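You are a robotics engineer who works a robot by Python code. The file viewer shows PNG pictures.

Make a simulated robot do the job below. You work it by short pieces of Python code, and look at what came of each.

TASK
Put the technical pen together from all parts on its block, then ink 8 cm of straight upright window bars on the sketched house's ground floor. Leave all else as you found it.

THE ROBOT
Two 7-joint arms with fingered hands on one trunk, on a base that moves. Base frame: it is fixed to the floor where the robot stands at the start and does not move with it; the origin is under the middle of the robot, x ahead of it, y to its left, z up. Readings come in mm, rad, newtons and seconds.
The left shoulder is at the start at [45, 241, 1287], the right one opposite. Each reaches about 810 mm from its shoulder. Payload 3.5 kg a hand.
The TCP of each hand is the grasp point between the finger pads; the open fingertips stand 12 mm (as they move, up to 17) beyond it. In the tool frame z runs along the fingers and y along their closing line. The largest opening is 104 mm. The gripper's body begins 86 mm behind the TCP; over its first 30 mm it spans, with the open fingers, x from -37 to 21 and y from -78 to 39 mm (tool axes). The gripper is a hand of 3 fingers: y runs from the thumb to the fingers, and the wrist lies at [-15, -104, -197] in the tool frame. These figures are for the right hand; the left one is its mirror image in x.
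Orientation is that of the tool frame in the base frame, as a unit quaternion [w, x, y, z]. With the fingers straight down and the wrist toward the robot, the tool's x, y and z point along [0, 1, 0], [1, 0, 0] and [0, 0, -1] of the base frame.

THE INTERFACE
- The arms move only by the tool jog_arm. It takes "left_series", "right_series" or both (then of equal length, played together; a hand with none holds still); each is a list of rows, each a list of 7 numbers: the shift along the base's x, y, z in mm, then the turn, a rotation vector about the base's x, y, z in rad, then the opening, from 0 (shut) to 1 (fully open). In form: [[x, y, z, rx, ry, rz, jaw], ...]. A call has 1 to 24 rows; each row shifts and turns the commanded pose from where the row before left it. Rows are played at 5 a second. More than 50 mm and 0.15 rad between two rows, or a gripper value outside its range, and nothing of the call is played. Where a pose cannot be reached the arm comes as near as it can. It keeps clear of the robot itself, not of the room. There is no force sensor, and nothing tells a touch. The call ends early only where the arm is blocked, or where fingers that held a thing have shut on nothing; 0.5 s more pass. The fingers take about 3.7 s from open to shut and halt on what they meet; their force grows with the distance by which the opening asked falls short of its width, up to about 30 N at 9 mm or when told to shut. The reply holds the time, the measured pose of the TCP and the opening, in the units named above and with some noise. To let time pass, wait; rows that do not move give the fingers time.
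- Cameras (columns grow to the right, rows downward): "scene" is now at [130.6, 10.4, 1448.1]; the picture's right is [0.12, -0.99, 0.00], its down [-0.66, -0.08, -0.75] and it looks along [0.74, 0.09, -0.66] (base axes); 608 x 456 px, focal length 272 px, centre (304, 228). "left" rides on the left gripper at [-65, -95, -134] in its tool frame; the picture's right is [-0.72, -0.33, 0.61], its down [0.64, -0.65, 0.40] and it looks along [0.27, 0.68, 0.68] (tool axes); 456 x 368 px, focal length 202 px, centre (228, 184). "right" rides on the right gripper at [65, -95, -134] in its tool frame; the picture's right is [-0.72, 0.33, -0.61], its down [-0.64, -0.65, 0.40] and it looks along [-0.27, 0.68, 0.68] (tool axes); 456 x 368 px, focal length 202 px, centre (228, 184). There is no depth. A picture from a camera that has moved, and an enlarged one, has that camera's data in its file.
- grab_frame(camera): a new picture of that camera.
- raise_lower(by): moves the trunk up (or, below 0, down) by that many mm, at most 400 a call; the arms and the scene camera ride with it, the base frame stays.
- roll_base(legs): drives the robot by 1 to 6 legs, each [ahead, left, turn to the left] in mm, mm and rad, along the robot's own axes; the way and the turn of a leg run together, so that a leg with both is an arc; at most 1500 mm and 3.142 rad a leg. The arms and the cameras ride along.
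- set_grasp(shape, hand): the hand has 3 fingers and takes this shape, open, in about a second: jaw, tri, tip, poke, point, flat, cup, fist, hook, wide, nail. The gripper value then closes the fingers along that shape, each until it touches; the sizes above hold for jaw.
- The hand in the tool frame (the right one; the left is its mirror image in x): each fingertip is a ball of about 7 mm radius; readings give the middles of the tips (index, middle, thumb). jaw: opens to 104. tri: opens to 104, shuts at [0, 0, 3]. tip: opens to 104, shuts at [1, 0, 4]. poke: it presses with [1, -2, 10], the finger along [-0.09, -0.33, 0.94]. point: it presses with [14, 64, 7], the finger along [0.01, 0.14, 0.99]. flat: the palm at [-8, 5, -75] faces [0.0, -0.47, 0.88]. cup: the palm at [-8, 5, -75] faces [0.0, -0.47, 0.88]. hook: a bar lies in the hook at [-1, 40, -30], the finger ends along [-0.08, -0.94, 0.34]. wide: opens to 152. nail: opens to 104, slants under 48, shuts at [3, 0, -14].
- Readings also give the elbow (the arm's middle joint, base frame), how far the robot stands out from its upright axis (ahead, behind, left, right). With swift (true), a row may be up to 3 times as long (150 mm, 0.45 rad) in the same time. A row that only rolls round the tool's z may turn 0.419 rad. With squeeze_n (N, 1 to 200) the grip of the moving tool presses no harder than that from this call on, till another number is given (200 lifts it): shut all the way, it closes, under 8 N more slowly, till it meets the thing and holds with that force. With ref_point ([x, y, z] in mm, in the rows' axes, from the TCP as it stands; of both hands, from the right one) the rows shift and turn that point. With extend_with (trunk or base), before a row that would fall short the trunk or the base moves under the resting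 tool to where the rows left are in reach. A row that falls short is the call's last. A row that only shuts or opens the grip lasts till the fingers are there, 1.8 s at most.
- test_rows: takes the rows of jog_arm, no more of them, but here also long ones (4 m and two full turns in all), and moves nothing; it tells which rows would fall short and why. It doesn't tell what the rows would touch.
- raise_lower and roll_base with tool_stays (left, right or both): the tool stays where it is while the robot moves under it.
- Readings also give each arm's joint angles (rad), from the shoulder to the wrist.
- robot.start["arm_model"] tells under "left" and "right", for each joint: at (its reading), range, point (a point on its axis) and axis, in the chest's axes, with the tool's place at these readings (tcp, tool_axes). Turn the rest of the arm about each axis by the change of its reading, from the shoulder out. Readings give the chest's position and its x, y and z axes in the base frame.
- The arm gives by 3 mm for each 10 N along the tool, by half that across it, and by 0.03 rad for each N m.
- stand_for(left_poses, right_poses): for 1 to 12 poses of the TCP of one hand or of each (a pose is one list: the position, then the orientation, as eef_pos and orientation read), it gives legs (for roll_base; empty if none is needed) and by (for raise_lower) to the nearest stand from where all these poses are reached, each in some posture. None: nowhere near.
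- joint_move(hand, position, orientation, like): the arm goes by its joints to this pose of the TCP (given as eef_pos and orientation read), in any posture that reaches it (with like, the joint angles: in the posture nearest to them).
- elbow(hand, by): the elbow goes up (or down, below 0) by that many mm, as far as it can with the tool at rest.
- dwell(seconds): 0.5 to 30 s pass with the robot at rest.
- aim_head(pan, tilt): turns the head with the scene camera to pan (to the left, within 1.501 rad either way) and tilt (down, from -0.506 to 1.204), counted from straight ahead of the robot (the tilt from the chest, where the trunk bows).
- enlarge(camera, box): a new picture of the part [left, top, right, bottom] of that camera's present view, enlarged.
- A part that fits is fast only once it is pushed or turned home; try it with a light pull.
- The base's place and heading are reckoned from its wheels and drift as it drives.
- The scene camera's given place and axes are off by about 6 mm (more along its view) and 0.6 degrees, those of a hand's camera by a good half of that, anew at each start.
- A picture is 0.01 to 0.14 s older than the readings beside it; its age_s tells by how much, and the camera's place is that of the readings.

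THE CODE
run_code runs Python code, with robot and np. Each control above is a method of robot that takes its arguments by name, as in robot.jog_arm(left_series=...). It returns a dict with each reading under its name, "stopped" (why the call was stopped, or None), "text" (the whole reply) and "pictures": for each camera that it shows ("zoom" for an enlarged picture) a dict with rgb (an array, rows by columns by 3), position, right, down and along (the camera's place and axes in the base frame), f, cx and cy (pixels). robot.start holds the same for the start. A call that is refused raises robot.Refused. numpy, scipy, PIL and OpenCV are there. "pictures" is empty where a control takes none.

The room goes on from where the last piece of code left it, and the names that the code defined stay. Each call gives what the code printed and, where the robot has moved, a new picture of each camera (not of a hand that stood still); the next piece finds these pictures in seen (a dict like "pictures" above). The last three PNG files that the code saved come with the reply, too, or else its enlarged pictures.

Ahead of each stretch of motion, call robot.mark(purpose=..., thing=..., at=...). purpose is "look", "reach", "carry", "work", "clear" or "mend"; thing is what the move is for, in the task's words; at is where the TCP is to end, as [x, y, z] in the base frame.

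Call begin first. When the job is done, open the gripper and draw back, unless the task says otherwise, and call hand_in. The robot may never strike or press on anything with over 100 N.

Request:
begin()

```text
The code runs in /workdir/runs/start0.
time: 0.0
left_eef_pos: [387.4, 258.1, 966.9]
left_orientation: [0.0, 0.707, 0.707, 0.001]
left_grip_width: 103.5
left_shape: jaw
left_fingertips: [[-5.8, 58.5, 3.0], [11.6, 58.8, 4.2], [-0.7, -58.8, 2.2]]
left_joint angles: [0.073, 0.618, -0.183, 2.382, 0.354, -1.58, 0.55]
left_elbow: [74.4, 410.2, 1038.0]
right_eef_pos: [560.2, -67.0, 875.7]
right_orientation: [0.0, 0.708, 0.707, 0.0]
right_grip_width: 103.6
right_shape: jaw
right_fingertips: [[5.7, 58.1, 2.5], [-12.2, 59.3, 3.9], [-0.7, -59.0, 1.7]]
right_joint angles: [0.731, 0.152, -0.855, 1.342, 0.117, -1.237, 0.822]
right_elbow: [247.3, -265.9, 1061.3]
trunk travel left (down, up): [-383.0, 371.0]
robot x, y, heading: [0.6, 5.1, 0.002]
stands out: [636.0, 240.0, 483.0, 339.0]
chest position: [25.1, -0.4, 1288.7]
chest axes: [[0.9975, 0.0, -0.0707], [0.0, 1.0, 0.0], [0.0707, 0.0, 0.9975]]
head pan, tilt: [0.117, 0.724]
at 0 s; pictures: scene, right, left
```

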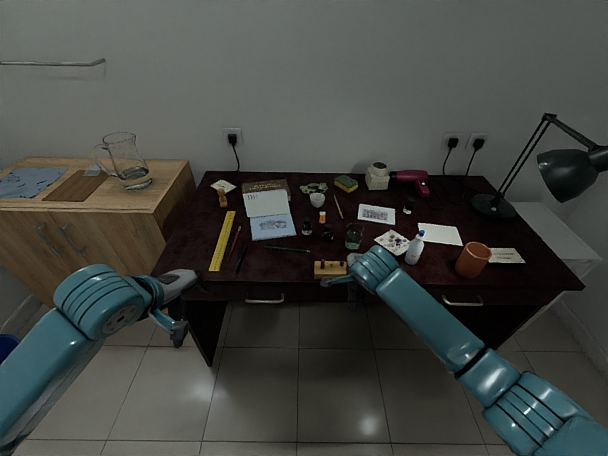

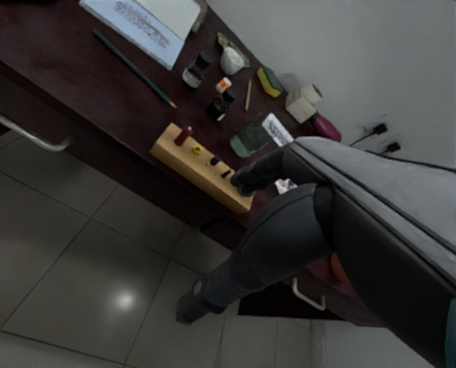

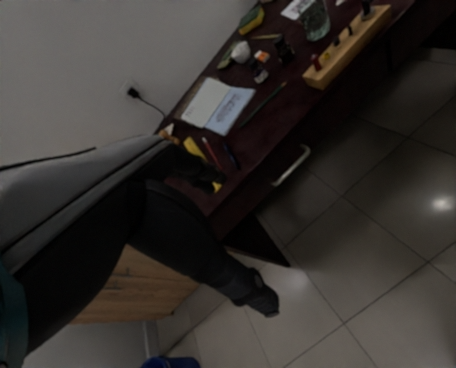

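```python
from PIL import Image
import cv2
print(robot.start.keys())
print(robot.start['arm_model'])
def sv(p,name,gain=1.0,gamma=1.0,scale=1):
    a=p['rgb'].astype(float)/255
    a=np.clip(a*gain,0,1)**gamma
    im=Image.fromarray((a*255).astype(np.uint8))
    if scale!=1: im=im.resize((int(im.width*scale),int(im.height*scale)),Image.LANCZOS)
    im.save(name)
def zoom(cam,box,name=None,**k):
    r=robot.enlarge(camera=cam,box=box)
    p=r['pictures']['zoom']
    if name: sv(p,name,**k)
    return p
z1=zoom('scene',[190,150,390,300],'a.png',gamma=0.7)
z2=zoom('scene',[340,150,540,300],'b.png',gamma=0.7)
z3=zoom('left',[290,0,400,100],'c.png',gamma=0.7)
print({k:(v if k!='rgb' else v.shape) for k,v in z1.items()})
```

```text
dict_keys(['stopped', 'text', 'time', 'left_eef_pos', 'left_orientation', 'left_grip_width', 'left_shape', 'left_fingertips', 'left_joint angles', 'left_elbow', 'right_eef_pos', 'right_orientation', 'right_grip_width', 'right_shape', 'right_fingertips', 'right_joint angles', 'right_elbow', 'trunk travel left (down, up)', 'robot x, y, heading', 'stands out', 'chest position', 'chest axes', 'head pan, tilt', 'pictures', 'arm_model'])
{'left': {'at': [0.07295, 0.6182, -0.18309, 2.3829, 0.35395, -1.58005, 0.55013], 'range': [[-1.15192, 2.96706], [-0.40143, 2.56563], [-2.56563, 2.56563], [0.03491, 2.51327], [-2.86234, 2.86234], [-2.00713, 2.00713], [-3.00197, 3.00197]], 'point': [[20.0, 173.5, 0.0], [20.0, 240.5, 0.0], [25.4, 293.0, -73.5], [66.3, 411.0, -246.1], [144.8, 372.8, -212.4], [265.4, 273.9, -105.1], [301.5, 273.9, -146.5]], 'axis': [[0.0, -1.0, 0.0], [0.9973, 0.0, 0.0729], [-0.0594, -0.5795, 0.8128], [-0.1401, -0.8013, -0.5816], [-0.6368, 0.5227, -0.5668], [-0.3942, -0.8525, -0.3433], [-0.6567, 0.0, 0.7542]], 'slides': [False, False, False,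 False, False, False, False], 'tcp': [383.5, 258.8, -294.4], 'tool_axes': [[-0.0001, 1.0, -0.0001], [0.9975, 0.0001, 0.0706], [0.0706, -0.0001, -0.9975]]}, 'right': {'at': [0.73042, 0.15219, -0.85486, 1.34198, 0.11659, -1.23831, 0.82153], 'range': [[-1.15192, 2.96706], [-0.40143, 2.56563], [-2.56563, 2.56563], [0.03491, 2.51327], [-2.86234, 2.86234], [-2.00713, 2.00713], [-3.00197, 3.00197]], 'point': [[20.0, -173.5, 0.0], [20.0, -240.5, 0.0], [79.7, -254.2, -66.6], [235.2, -264.8, -211.9], [312.3, -212.3, -219.1], [444.8, -81.3, -185.6], [480.9, -81.3, -227.1]], 'axis': [[0.0, -1.0, 0.0], [-0.7448, 0.0, -0.6672], [0.6595, -0.1515, -0.7362], [0.4956, -0.6488, 0.5775], [0.7, 0.692, 0.1766], [0.552, -0.6812, 0.4809], [0.6568, -0.0002, -0.7541]], 'slides': [False, False, False, False, False, False, False], 'tcp': [562.9, -66.2, -375.0], 'tool_axes': [[0.0001, 1.0, -0.0001], [0.9975, -0.0001, 0.0707], [0.0707, -0.0001, -0.9975]]}}
{'position': array([ 130.6,   10.4, 1448.1]), 'right': array([ 0.1173, -0.9931,  0.    ]), 'down': array([-0.6578, -0.0777, -0.7492]), 'along': array([ 0.744 ,  0.0879, -0.6623]), 'f': 826.5, 'cx': 346.6, 'cy': 237.1, 'age_s': 0.032, 'rgb': (456, 608, 3)}
at 0 s; pictures: a.png, b.png, c.png
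```

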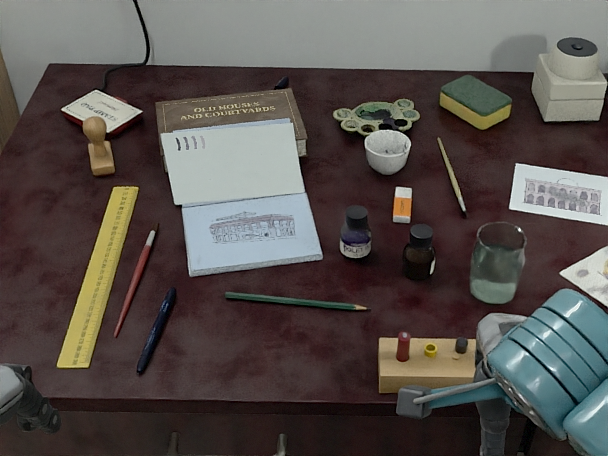

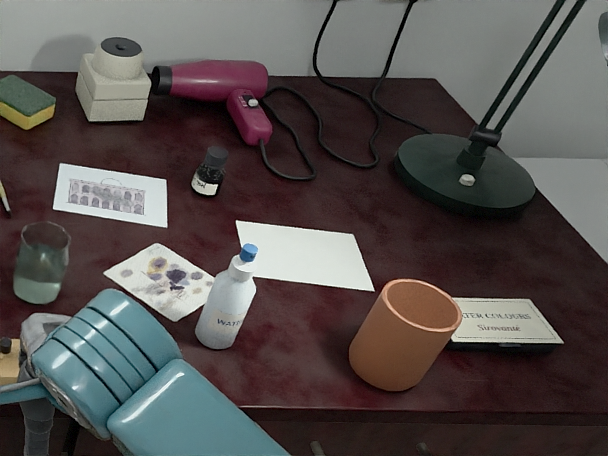

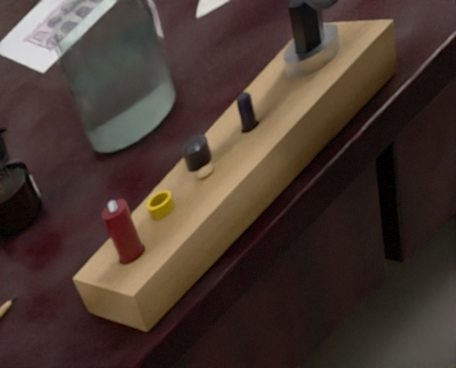

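```python
zA=zoom('right',[145,110,265,220],'a.png',gamma=0.7,scale=2)
zB=zoom('left',[330,0,390,50],'b.png',gamma=0.7,scale=2)
zC=zoom('scene',[240,195,310,247],'c.png',gamma=0.8,scale=1.5)
```

```text
at 0 s; pictures: a.png, b.png, c.png
```

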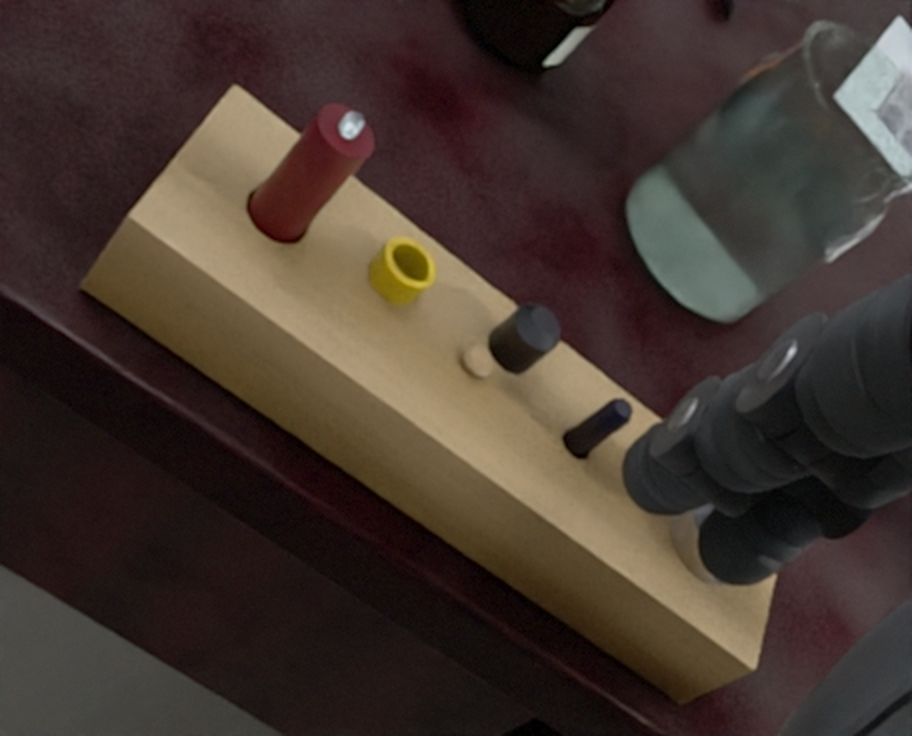

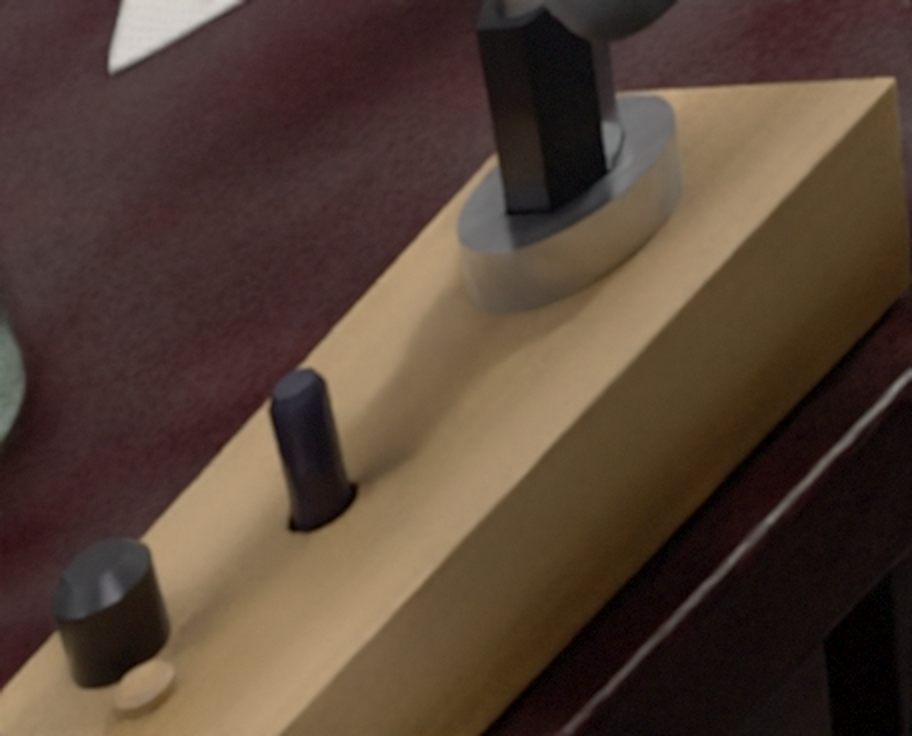

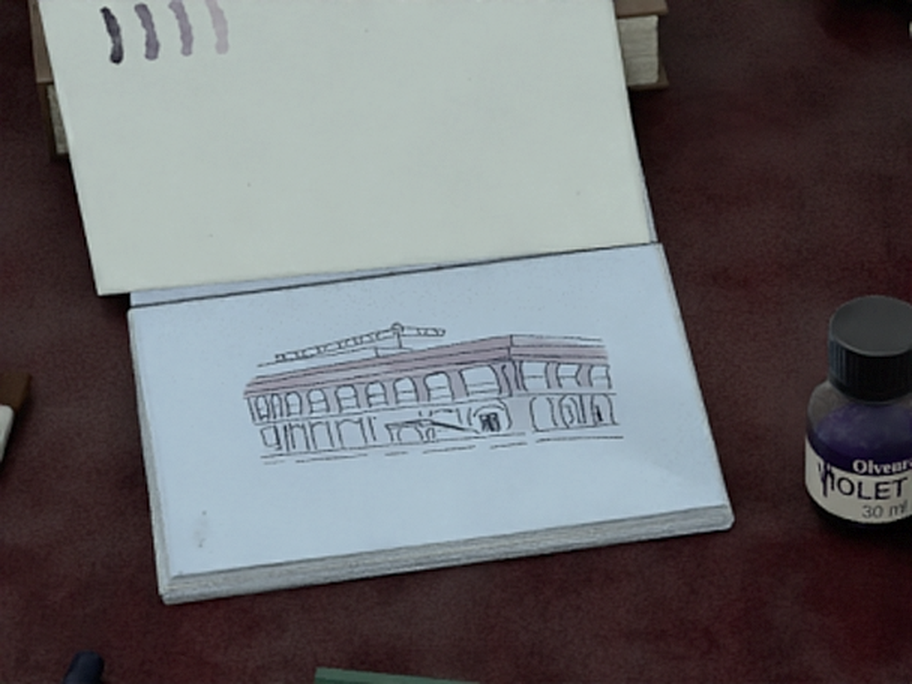

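```python
zD=zoom('scene',[305,245,365,290],'a.png',gamma=0.7,scale=1.5)
zE=zoom('scene',[350,195,400,232],'b.png',gamma=0.8,scale=1.5)
zF=zoom('left',[295,35,365,92],'c.png',gamma=0.7,scale=2)
def ray(p,u,v):
    d=p['along']+p['right']*(u-p['cx'])/p['f']+p['down']*(v-p['cy'])/p['f']
    return np.array(p['position'],float),d/np.linalg.norm(d)
def onz(p,u,v,z):
    o,d=ray(p,u,v); return o+d*(z-o[2])/d[2]
def tri(*obs):
    A=np.zeros((3,3));b=np.zeros(3)
    for p,u,v in obs:
        o,d=ray(p,u,v);M=np.eye(3)-np.outer(d,d);A+=M;b+=M@o
    x=np.linalg.solve(A,b)
    res=[]
    for p,u,v in obs:
        o,d=ray(p,u,v);res.append(round(float(np.linalg.norm(np.cross(x-o,d))),1))
    return x.round(1),res
def proj(p,X):
    d=np.array(X,float)-p['position']; z=d@p['along']
    return np.array([p['cx']+p['f']*(d@p['right'])/z,p['cy']+p['f']*(d@p['down'])/z])
print('red tip',tri((zA,352/2,124/2),(z3,112,204),(z1,404,334)))
print('ring',tri((zA,408/2,262/2),(z3,159,200),(z1,431,347)))
print('cap',tri((zA,538/2,327/2),(z3,194,143),(z1,461,341)))
print('cart',tri((zA,622/2,408/2),(z3,243,96)))
print('corner front left top',tri((zA,130/2,217/2),(z3,135,294),(z1,379,375)))
print('corner back left top',tri((zA,235/2,85/2),(z3,73,279),(z1,379,338)))
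print('corner front left bot',tri((zA,82/2,288/2),(z3,146,331),(z1,379,393)))
print('corner front right top',tri((zA,756/2,667/2),(z3,392,20)))
```

```text
red tip (array([685.9,  13.8, 825.7]), [3.9, 2.1, 5.9])
ring (array([693. , -13.9, 800.9]), [3.6, 2.3, 5.8])
cap (array([697.5, -43.9, 809.1]), [4.4, 1.8, 6.0])
cart (array([693.4, -74. , 809.3]), [0.5, 0.5])
corner front left top (array([656. ,  34.3, 793.7]), [4.4, 3.1, 7.4])
corner back left top (array([709.8,  39.8, 789.6]), [3.5, 2.6, 6.1])
corner front left bot (array([657.8,  34.4, 764.1]), [4.4, 1.9, 6.2])
corner front right top (array([ 676. , -142.6,  791.5]), [0.0, 0.0])
at 0 s; pictures: a.png, b.png, c.png
```

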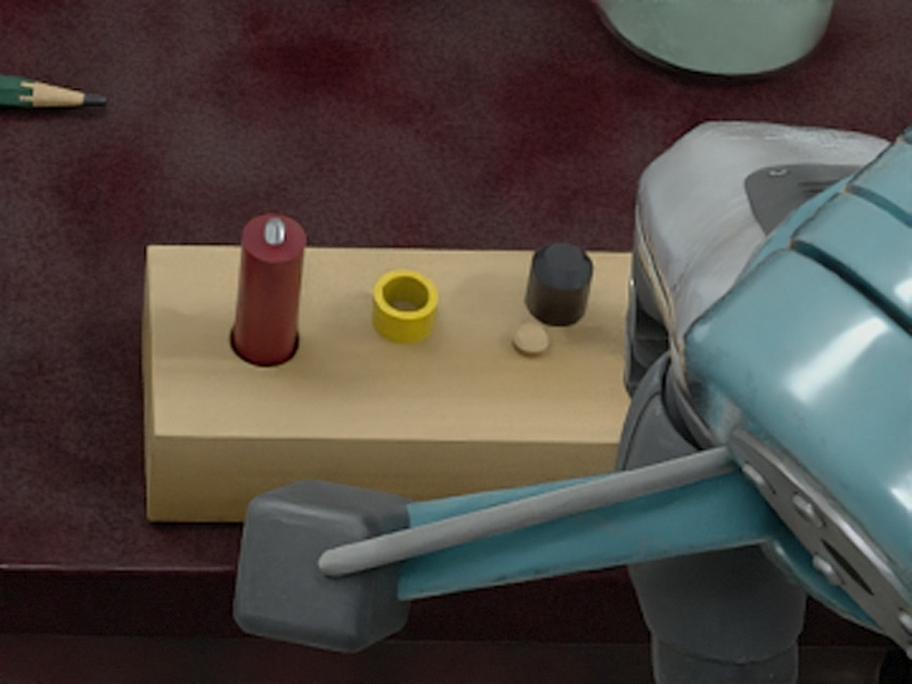

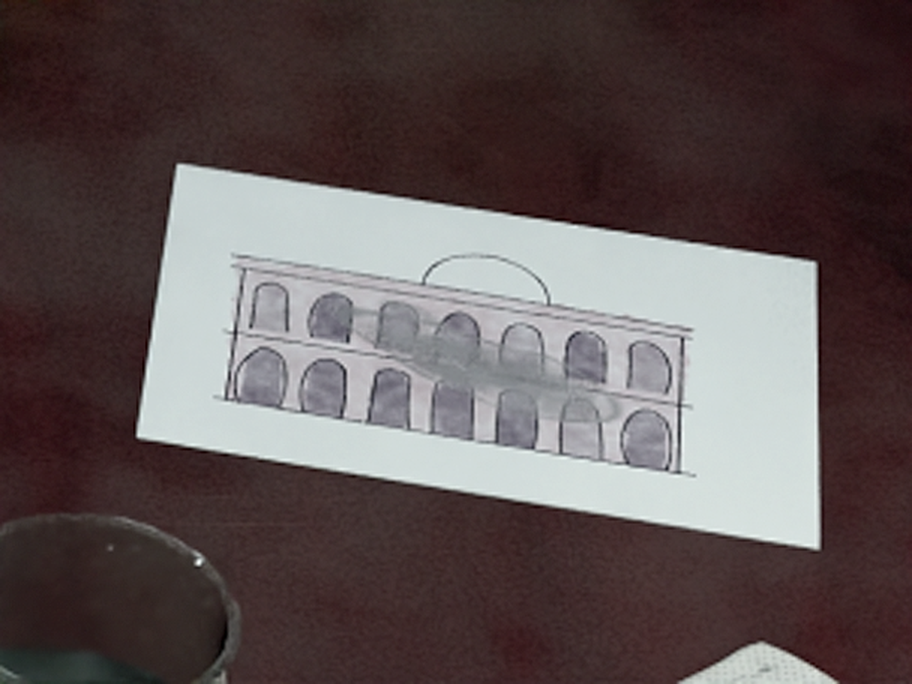

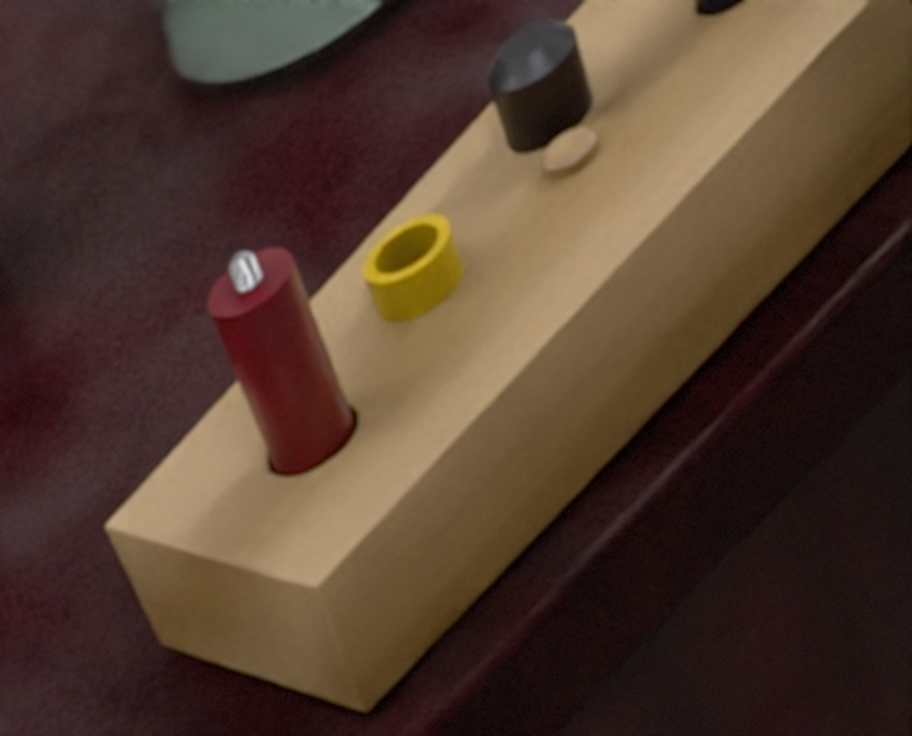

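```python
S0=robot.start['pictures']
zG=zoom('left',[175,70,265,143],'a.png',gamma=0.8,scale=2)
zH=zoom('right',[70,0,210,113],'b.png',gamma=0.8,scale=2)
zI=zoom('right',[160,130,400,330],'c.png',gamma=0.55,scale=2)
for n,(u,v) in dict(fl=(172,577),fr=(725,504),br=(655,246),bl=(135,310),house=(430,425)).items():
    print(n,onz(zC,u/1.5,v/1.5,775).round(1))
for n,(u,v) in dict(edge1=(100,400),edge2=(370,403),glass=(495,285),violet=(356,250),brown=(419,268)).items():
    print(n,onz(z1,u,v,764).round(1))
from scipy.spatial.transform import Rotation as Rot
R0=np.array([[0,1,0],[1,0,0],[0,0,-1.]]).T
def Ryaw(a): return Rot.from_rotvec([0,0,a]).as_matrix()@R0
def quat(R):
    q=Rot.from_matrix(R).as_quat(); return [float(q[3]),float(q[0]),float(q[1]),float(q[2])]
def q2R(q): return Rot.from_quat([q[1],q[2],q[3],q[0]]).as_matrix()
poses=[[690,14,815]+quat(Ryaw(0)),[697,-115,830]+quat(Ryaw(0)),[697,-115,930]+quat(Ryaw(0)),[697,-115,860]+quat(Ryaw(1.5)),[697,-115,860]+quat(Ryaw(-0.5)),[860,200,840]+quat(Ryaw(0.7))]
print(robot.stand_for(right_poses=poses)['text'])
```

```text
fl [806.3 273.1 775. ]
fr [853.4 126.5 775. ]
br [966.  164.1 775. ]
bl [917.4 313.5 775. ]
house [876.6 215.5 775. ]
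edge1 [619.9 322.  764. ]
edge2 [648.5  47.6 764. ]
glass [835.3 -81.6 764. ]
violet [876.7  86.9 764. ]
brown [853.7   8.4 764. ]
legs: [[300.0, 225.0, 0.0]]
by: -100.0
at 0 s; pictures: scene, a.png, b.png, c.png
```

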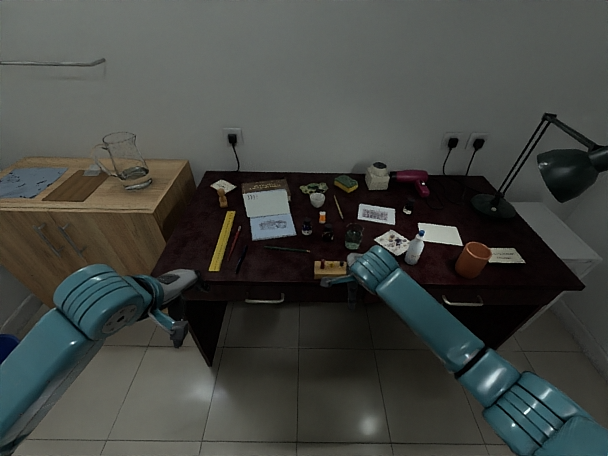

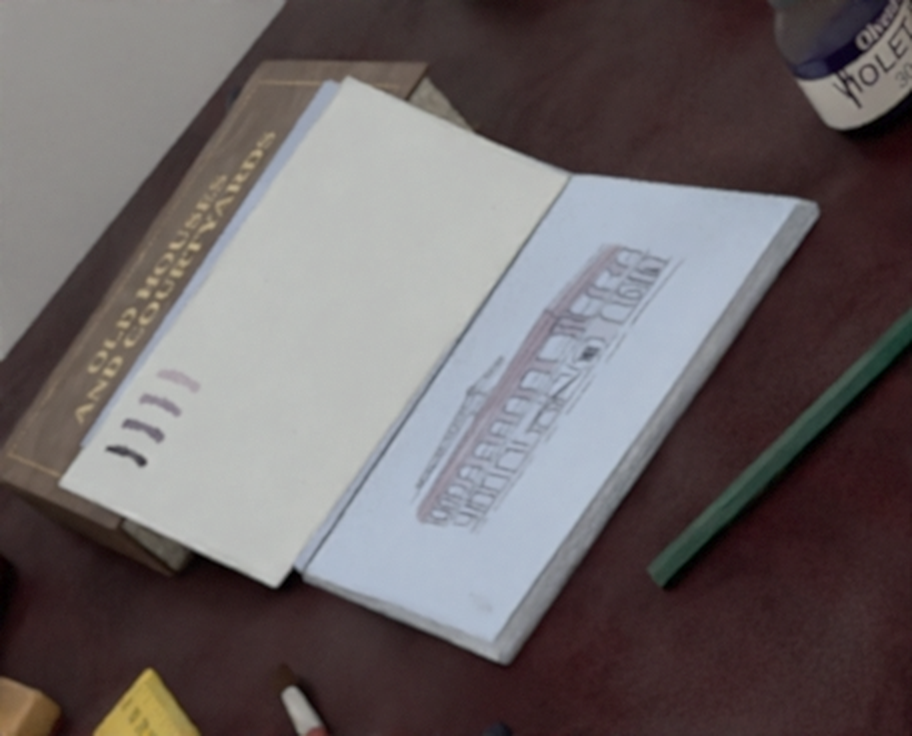

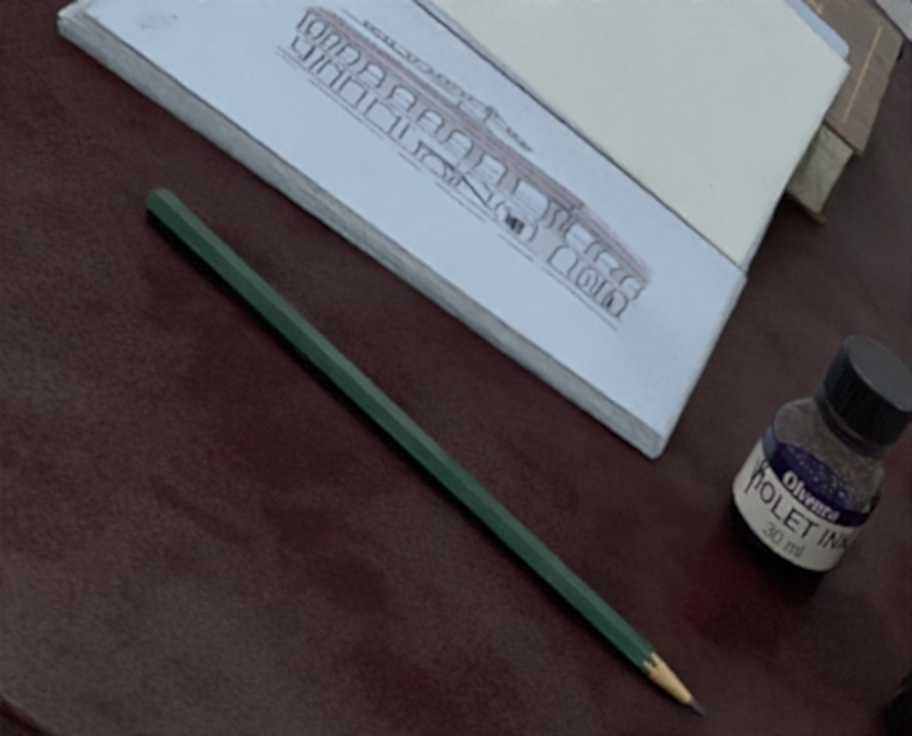

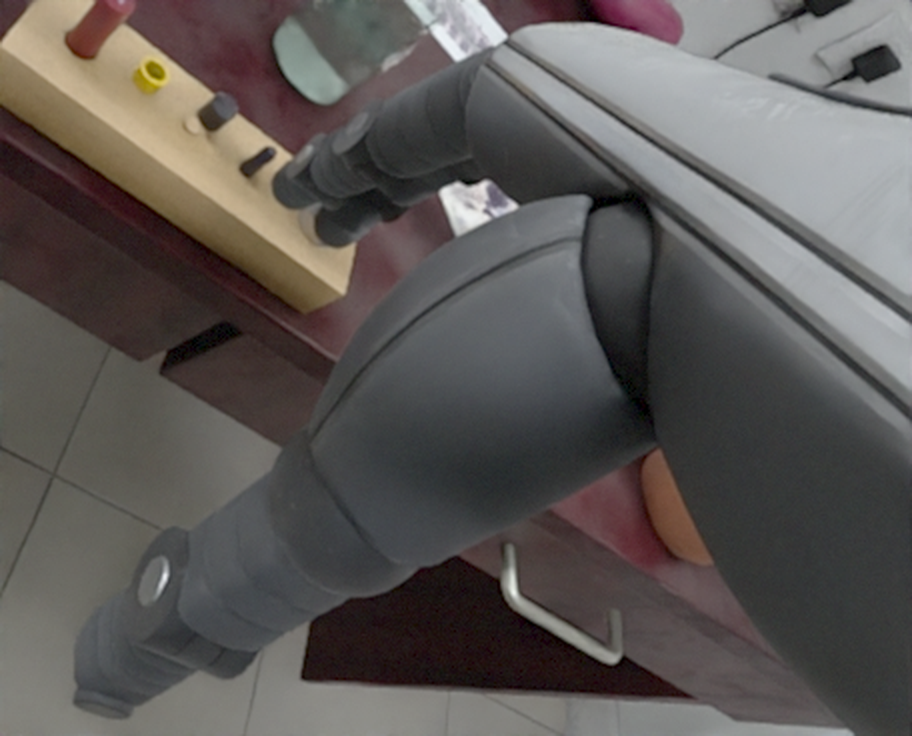

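```python
from scipy.optimize import least_squares
AM=robot.start['arm_model']
def fk(hand,q):
    m=AM[hand];T=np.eye(4);pts=[]
    for i in range(7):
        a=np.array(m['axis'][i]);a=a/np.linalg.norm(a);p=np.array(m['point'][i])
        pts.append((T@np.r_[p,1])[:3])
        R=Rot.from_rotvec(a*(q[i]-m['at'][i])).as_matrix()
        E=np.eye(4);E[:3,:3]=R;E[:3,3]=p-R@p;T=T@E
    return (T@np.r_[m['tcp'],1])[:3],T[:3,:3]@np.array(m['tool_axes']).T,pts
def ik(hand,P,R,cp,cR,q0=None):
    m=AM[hand];rg=np.array(m['range'])
    Pc=cR.T@(np.array(P)-cp);Rc=cR.T@R
    q0=np.array(m['at'] if q0 is None else q0)
    def f(q):
        p,r,_=fk(hand,q)
        return np.r_[p-Pc,200*Rot.from_matrix(r@Rc.T).as_rotvec(),0.3*(q-q0)]
    s=least_squares(f,np.clip(q0,rg[:,0]+.06,rg[:,1]-.06),bounds=(rg[:,0]+.05,rg[:,1]-.05),max_nfev=60)
    return s.x,np.linalg.norm(s.fun[:6])
cR=np.array(robot.start['chest axes']).T
for base in [(280,150,-60),(290,200,-100),(290,120,-100)]:
    cp=np.array(robot.start['chest position'])+base
    print(base)
    for P in [(697,-115,850),(880,215,860)]:
        out=[]
        for y in [-1,-.5,0,.5,1,1.5,2,2.5]:
            q,e=ik('right',P,Ryaw(y),cp,cR)
            out.append((y,round(e),round(q[3],1),round(q[5],1)))
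        print(P,[tuple(map(float,o)) for o in out])
print(AM['right']['at'], fk('right',robot.start['right_joint angles'])[0])
```

```text
(280, 150, -60)
(697, -115, 850) [(-1.0, 0.0, 2.0, -1.9), (-0.5, 0.0, 2.1, -1.7), (0.0, 0.0, 2.2, -1.3), (0.5, 0.0, 2.1, -1.0), (1.0, 0.0, 1.9, -1.1), (1.5, 0.0, 1.6, -1.4), (2.0, 0.0, 1.4, -1.6), (2.5, 0.0, 1.3, -1.8)]
(880, 215, 860) [(-1.0, 48.0, 0.5, -1.4), (-0.5, 15.0, 0.5, -1.2), (0.0, 0.0, 0.7, -1.1), (0.5, 0.0, 0.8, -0.9), (1.0, 0.0, 0.4, -0.9), (1.5, 27.0, 0.2, -1.0), (2.0, 60.0, 0.2, -1.2), (2.5, 90.0, 0.2, -1.3)]
(290, 200, -100)
(697, -115, 850) [(-1.0, 0.0, 2.2, -2.0), (-0.5, 0.0, 2.3, -1.7), (0.0, 0.0, 2.2, -1.3), (0.5, 0.0, 2.1, -1.2), (1.0, 0.0, 1.9, -1.4), (1.5, 0.0, 1.7, -1.6), (2.0, 0.0, 1.5, -1.7), (2.5, 0.0, 1.3, -1.9)]
(880, 215, 860) [(-1.0, 14.0, 0.5, -1.6), (-0.5, 0.0, 0.9, -1.5), (0.0, 0.0, 1.1, -1.4), (0.5, 0.0, 1.2, -1.2), (1.0, 0.0, 1.0, -1.2), (1.5, 3.0, 0.2, -1.2), (2.0, 37.0, 0.2, -1.3), (2.5, 67.0, 0.2, -1.5)]
(290, 120, -100)
(697, -115, 850) [(-1.0, 0.0, 2.1, -2.0), (-0.5, 0.0, 2.3, -1.9), (0.0, 0.0, 2.3, -1.5), (0.5, 0.0, 2.2, -1.2), (1.0, 0.0, 2.0, -1.1), (1.5, 0.0, 1.8, -1.3), (2.0, 0.0, 1.6, -1.6), (2.5, 0.0, 1.4, -1.8)]
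(880, 215, 860) [(-1.0, 54.0, 0.7, -1.5), (-0.5, 20.0, 0.6, -1.3), (0.0, 0.0, 0.8, -1.2), (0.5, 0.0, 0.9, -1.0), (1.0, 0.0, 0.6, -1.0), (1.5, 21.0, 0.2, -1.0), (2.0, 55.0, 0.2, -1.2), (2.5, 85.0, 0.2, -1.4)]
[0.73042, 0.15219, -0.85486, 1.34198, 0.11659, -1.23831, 0.82153] [ 563.17901726  -65.76053308 -374.58970187]
at 0 s; pictures: none, as the robot has not moved
```

```python
def show(r,keys=('time','stopped','right_eef_pos','right_orientation','right_grip_width','right_fingertips','right_joint angles','left_eef_pos','robot x, y, heading','chest position')):
    for k in keys: print(k,r.get(k))
robot.mark(purpose='reach',thing='pen parts on the block',at=[670,-67,876])
r=robot.roll_base(legs=[[110,0,0]]);show(r)
P1=r['pictures']
u,v=proj(P1['right'],[697,-112,820]);print(u,v)
y1=zoom('right',[int(u-45),int(v-36),int(u+45),int(v+36)],'a.png',gamma=0.6,scale=2)
r=robot.raise_lower(by=-100,tool_stays='right');show(r)
if not r['stopped']:
    r=robot.roll_base(legs=[[165,185,0]],tool_stays='right');print(r['text'])
```

```text
time 1.5
stopped None
right_eef_pos [668.5, -64.8, 874.7]
right_orientation [0.0, 0.707, 0.707, 0.0]
right_grip_width 103.7
right_fingertips [[5.7, 58.1, 2.5], [-12.2, 59.3, 3.9], [-0.7, -59.0, 1.7]]
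right_joint angles [0.731, 0.152, -0.855, 1.342, 0.117, -1.237, 0.822]
left_eef_pos [494.7, 258.9, 968.7]
robot x, y, heading [106.9, -1.3, 0.001]
chest position [134.9, -0.6, 1288.4]
Traceback (most recent call last):
  File "code6", line 6, in <module>
    u,v=proj(P1['right'],[697,-112,820]);print(u,v)
             ~~^^^^^^^^^
KeyError: 'right'
at 1 s; pictures: scene, right, left
```

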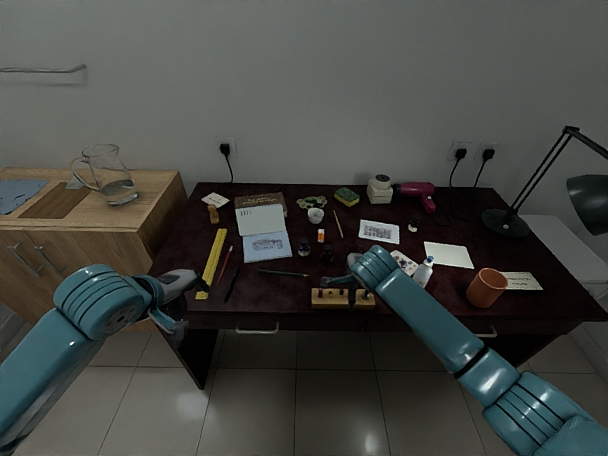

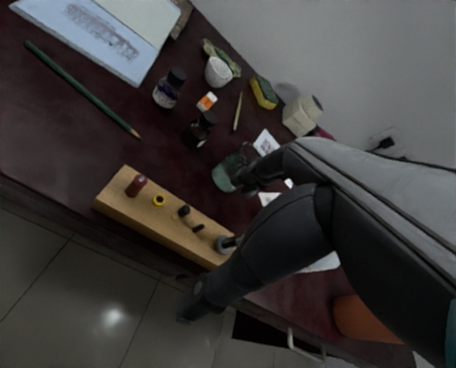

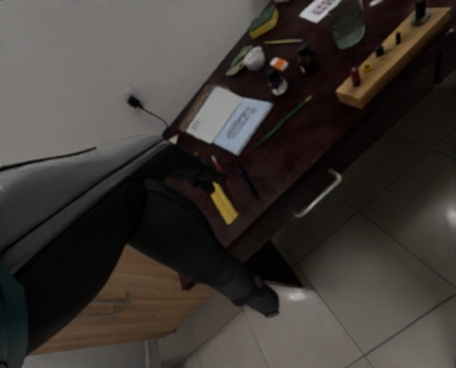

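```python
y1=zoom('right',[188,212,258,268],'a.png',gamma=0.55,scale=2)
y2=zoom('scene',[335,270,395,315],'b.png',gamma=0.6,scale=1.5)
y3=zoom('left',[390,0,450,48],'c.png',gamma=0.6,scale=2)
```

```text
at 1 s; pictures: a.png, b.png, c.png
```

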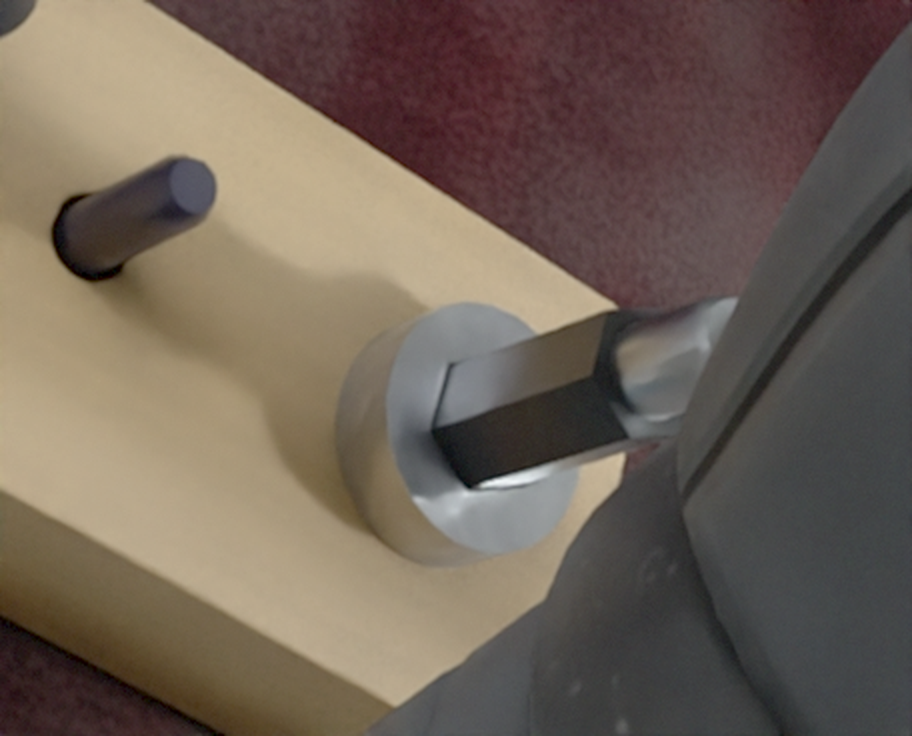

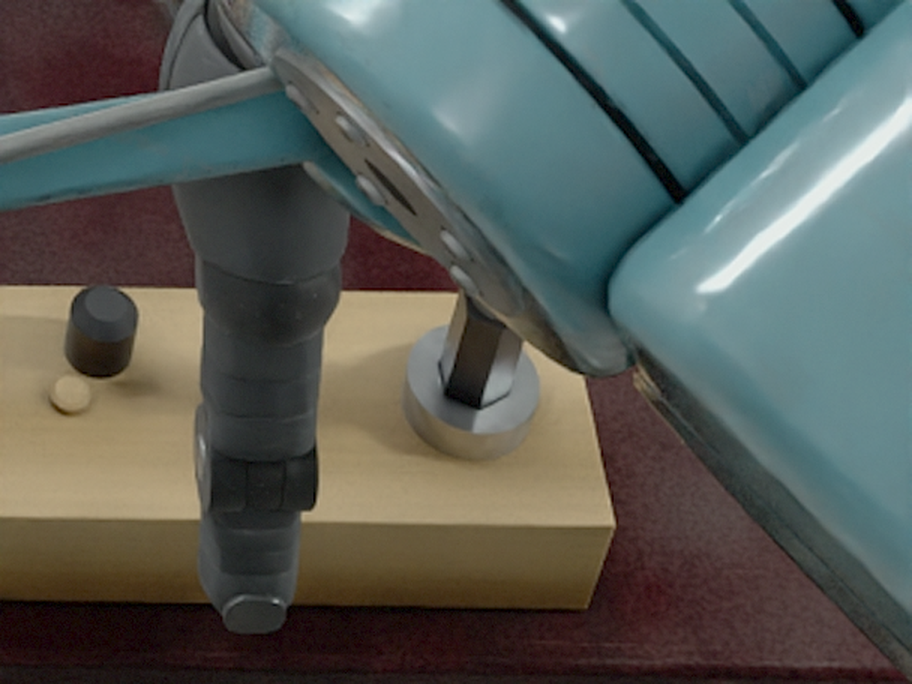

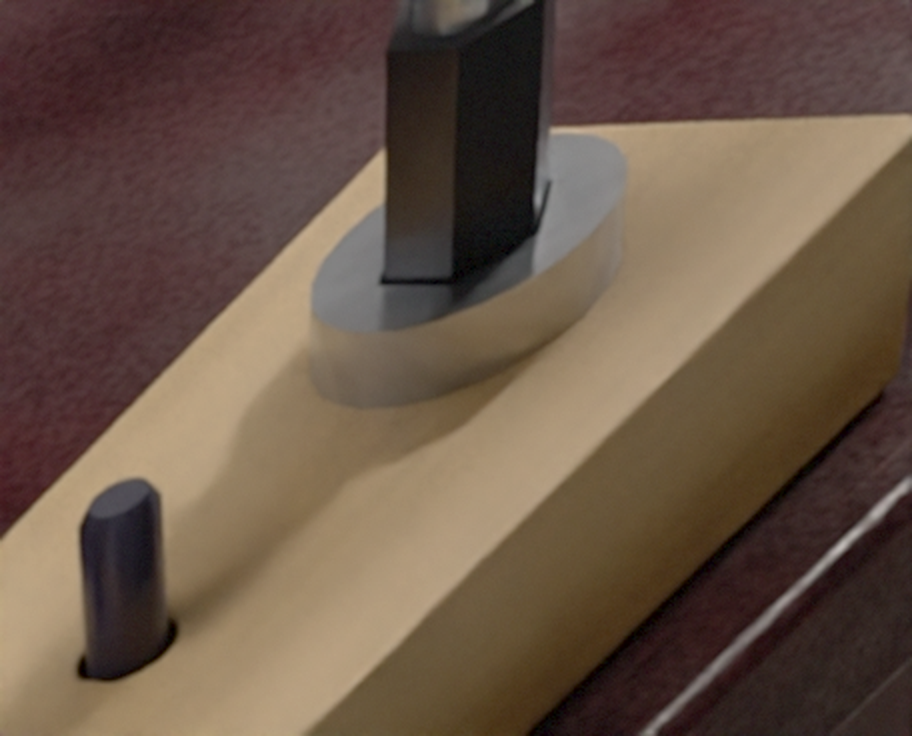

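```python
r=robot.raise_lower(by=-100,tool_stays='right');print(r['text'])
if not r['stopped']:
    r=robot.roll_base(legs=[[165,185,0]],tool_stays='right');print(r['text'])
```

```text
time: 3.6
left_eef_pos: [495.5, 259.5, 867.4]
left_orientation: [0.0, 0.706, 0.708, 0.001]
left_grip_width: 103.5
left_shape: jaw
left_fingertips: [[-5.8, 58.5, 3.0], [11.6, 58.8, 4.2], [-0.7, -58.8, 2.2]]
left_joint angles: [0.049, 0.604, -0.133, 2.47, 0.333, -1.597, 0.538]
left_elbow: [184.0, 409.1, 933.9]
right_eef_pos: [668.5, -65.2, 876.7]
right_orientation: [0.001, 0.708, 0.707, 0.001]
right_grip_width: 103.7
right_shape: jaw
right_fingertips: [[5.7, 58.1, 2.5], [-12.2, 59.3, 3.9], [-0.7, -59.0, 1.7]]
right_joint angles: [0.853, 0.187, -0.789, 1.672, 0.178, -1.585, 0.794]
right_elbow: [387.8, -276.8, 972.7]
trunk travel left (down, up): [-283.0, 471.0]
robot x, y, heading: [107.4, -1.3, 0.001]
stands out: [636.0, 240.0, 479.0, 344.0]
chest position: [160.4, -0.3, 1189.1]
chest axes: [[0.99, 0.0011, -0.1409], [-0.0011, 1.0, 0.0], [0.1409, 0.0001, 0.99]]
head pan, tilt: [0.117, 0.724]
time: 9.2
left_eef_pos: [664.6, 442.1, 867.5]
left_orientation: [0.0, 0.706, 0.708, 0.001]
left_grip_width: 103.5
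left_shape: jaw
left_fingertips: [[-5.8, 58.5, 3.0], [11.6, 58.8, 4.2], [-0.7, -58.8, 2.2]]
left_joint angles: [0.047, 0.604, -0.131, 2.47, 0.333, -1.595, 0.538]
left_elbow: [350.1, 594.0, 935.3]
right_eef_pos: [674.1, -68.1, 875.4]
right_orientation: [0.0, 0.707, 0.707, 0.0]
right_grip_width: 103.7
right_shape: jaw
right_fingertips: [[5.7, 58.1, 2.5], [-12.2, 59.3, 3.9], [-0.7, -59.0, 1.7]]
right_joint angles: [0.232, 0.892, -0.398, 2.461, 0.417, -1.517, 0.862]
right_elbow: [393.5, -285.8, 990.8]
trunk travel left (down, up): [-283.0, 471.0]
robot x, y, heading: [277.0, 181.4, 0.002]
stands out: [471.0, 240.0, 479.0, 542.0]
chest position: [329.2, 183.1, 1188.9]
chest axes: [[0.9899, 0.0021, -0.1414], [-0.0021, 1.0, 0.0003], [0.1414, 0.0, 0.9899]]
head pan, tilt: [0.117, 0.724]
at 9 s; pictures: scene, right, left
```

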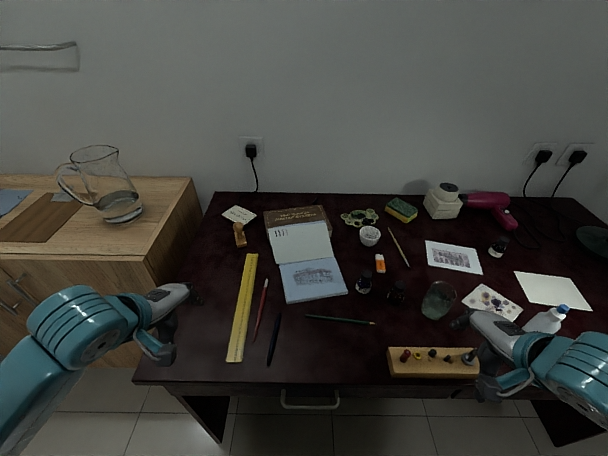

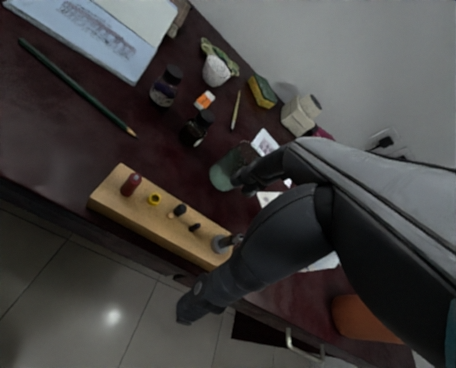

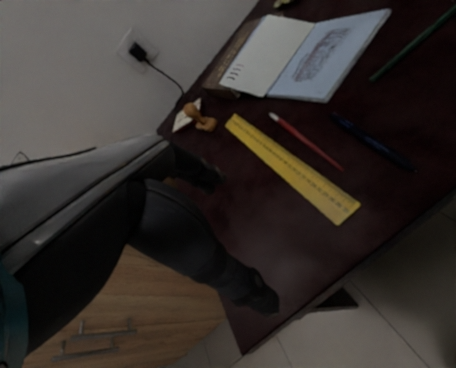

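```python
s1=zoom('scene',[425,335,485,380],'a.png',gamma=0.55,scale=2)
s2=zoom('scene',[382,335,442,380],'b.png',gamma=0.55,scale=2)
h1=zoom('right',[160,190,250,263],'c.png',gamma=0.55,scale=2)
print({k:v for k,v in s1.items() if k!='rgb'})
```

```text
{'position': array([ 441.7,  193.4, 1346.7]), 'right': array([ 1.193e-01, -9.929e-01, -3.000e-04]), 'down': array([-0.6576, -0.0788, -0.7492]), 'along': array([ 0.7438,  0.0896, -0.6623]), 'f': 2755.0, 'cx': -1226.1, 'cy': -1084.3, 'age_s': 0.033}
at 9 s; pictures: a.png, b.png, c.png
```

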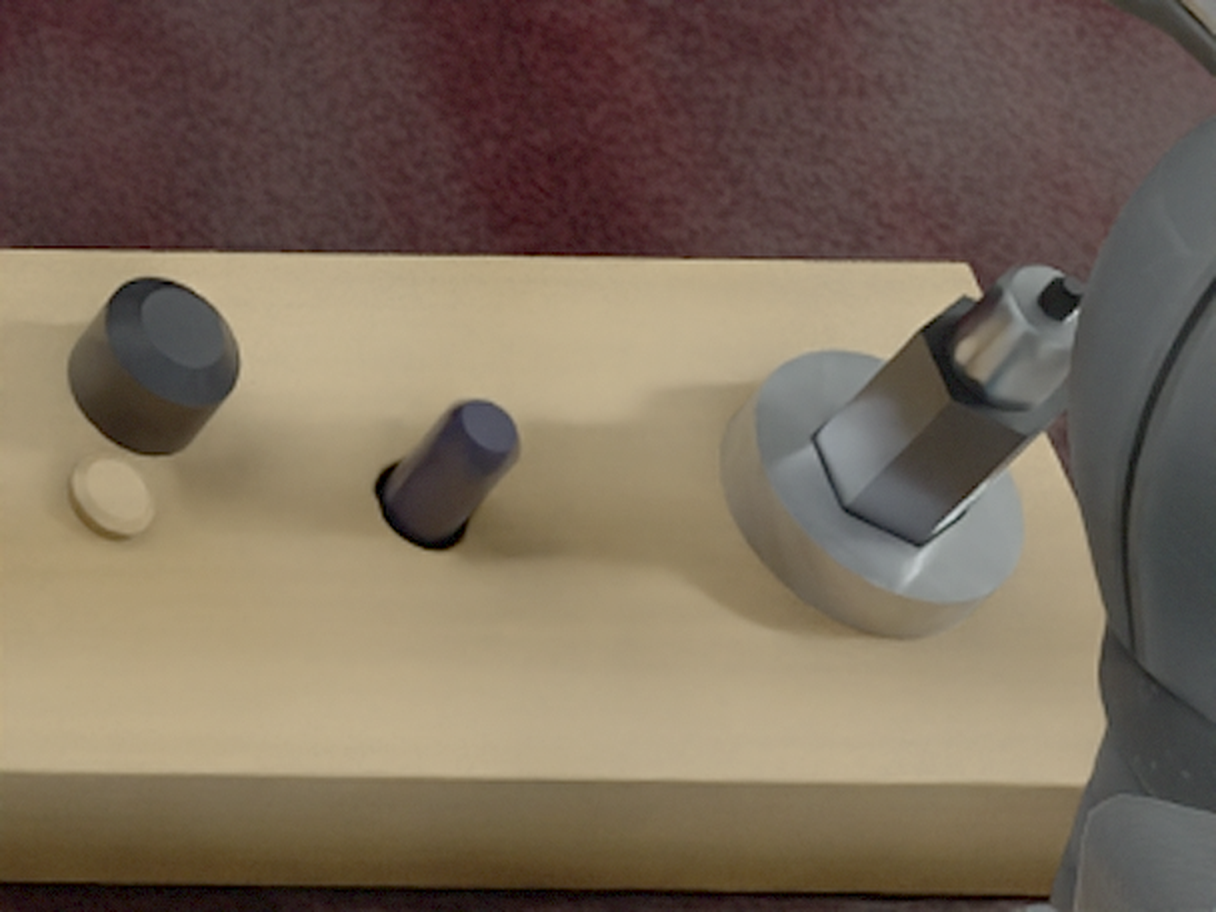

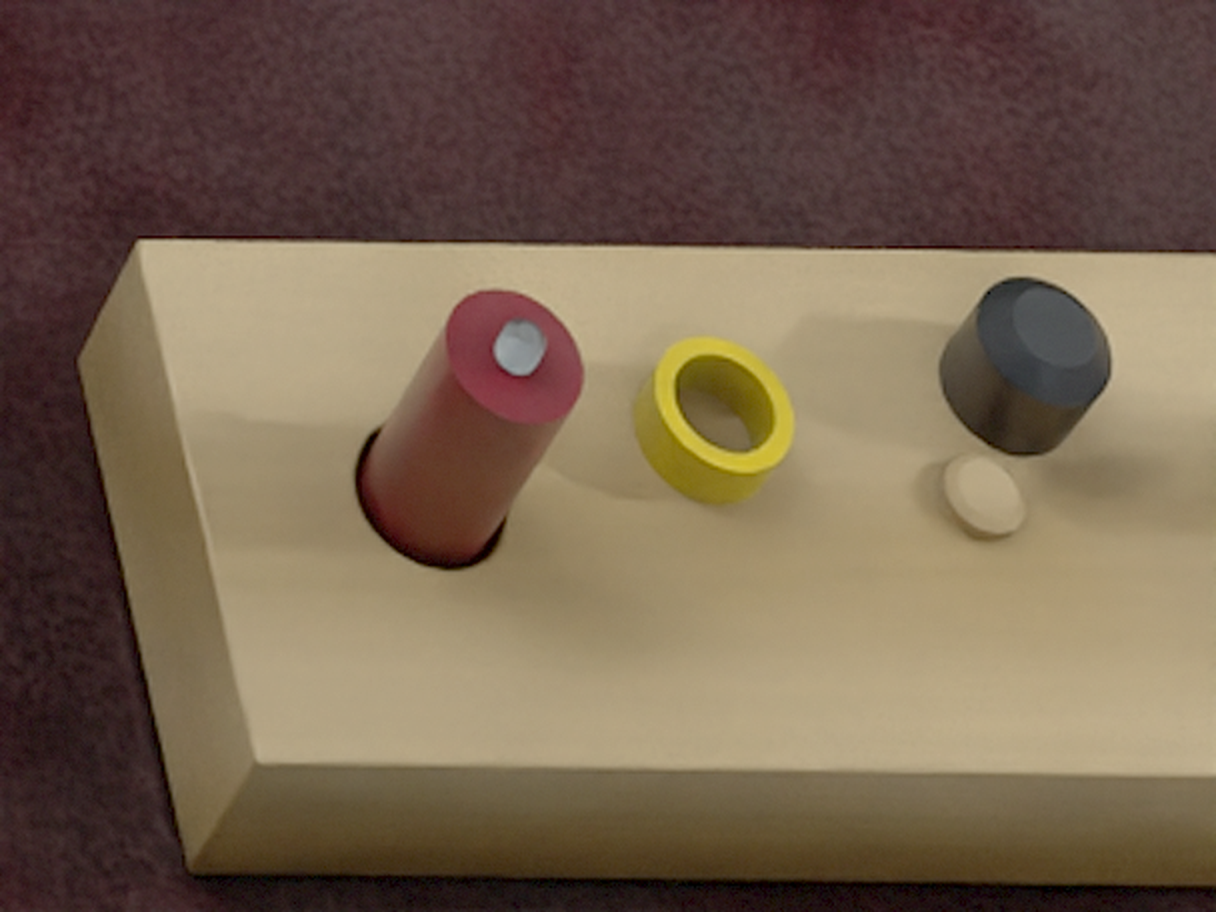

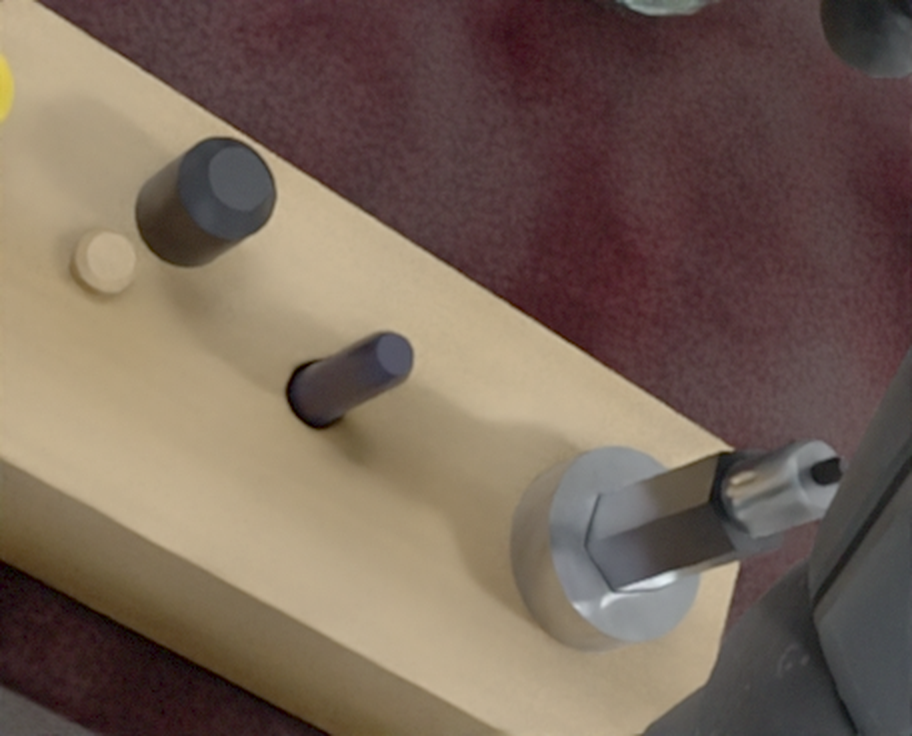

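```python
def state(n=8):
    rs=[robot.grab_frame(camera='right') for _ in range(n)]
    return rs
rr=robot.grab_frame(camera='right');print(rr.keys(),rr['text'])
def img(p,gamma=0.55,scale=2):
    a=(p['rgb'].astype(float)/255)**gamma
    return np.ascontiguousarray(cv2.resize((a*255).astype(np.uint8),None,fx=scale,fy=scale,interpolation=cv2.INTER_CUBIC))
def poly(im,p,X,col=(0,255,0),scale=2,closed=True):
    uv=np.array([proj(p,x) for x in X])*scale-0.5
    cv2.polylines(im,[np.round(uv*16).astype(np.int32)],closed,col,1,cv2.LINE_AA,4)
def ball(im,p,C,rad=7,**k):
    d=C-p['position'];d/=np.linalg.norm(d);a=np.cross(d,[0,0,1.]);a/=np.linalg.norm(a);b=np.cross(d,a)
    poly(im,p,[C+rad*(np.cos(t)*a+np.sin(t)*b) for t in np.linspace(0,2*np.pi,40)],**k)
def zat(cam,X,w):
    p=robot.grab_frame(camera=cam)['pictures'][cam]
    H,W=p['rgb'].shape[:2];u,v=proj(p,X);h=w*H/W
    l=int(np.clip(round(u-w/2),0,W-w));t=int(np.clip(round(v-h/2),0,H-np.ceil(h)))
    return zoom(cam,[l,t,l+w,t+int(round(h))])
TP=np.array(r['right_eef_pos']);TR=q2R(r['right_orientation'])
tips=[TP+TR@np.array(t) for t in r['right_fingertips']]
f1=zat('right',tips[0],70);f2=zat('right',tips[2],70);f3=zat('scene',TP,130)
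for p,n in((f1,'a'),(f2,'b'),(f3,'c')):
    im=img(p,0.45)
    for t in tips: ball(im,p,t)
    Image.fromarray(im).save(n+'.png')
print([ (p['position'],p['along']) for p in (h1,f1,f2)])
```

```text
dict_keys(['stopped', 'text', 'taken', 'pictures']) taken
[(array([ 5.7930e+02, -1.0000e+00,  1.0094e+03]), array([ 0.6836, -0.2664, -0.6795])), (array([ 5.7930e+02, -1.0000e+00,  1.0094e+03]), array([ 0.6836, -0.2664, -0.6795])), (array([ 5.7930e+02, -1.0000e+00,  1.0094e+03]), array([ 0.6836, -0.2664, -0.6795]))]
at 9 s; pictures: a.png, b.png, c.png
```

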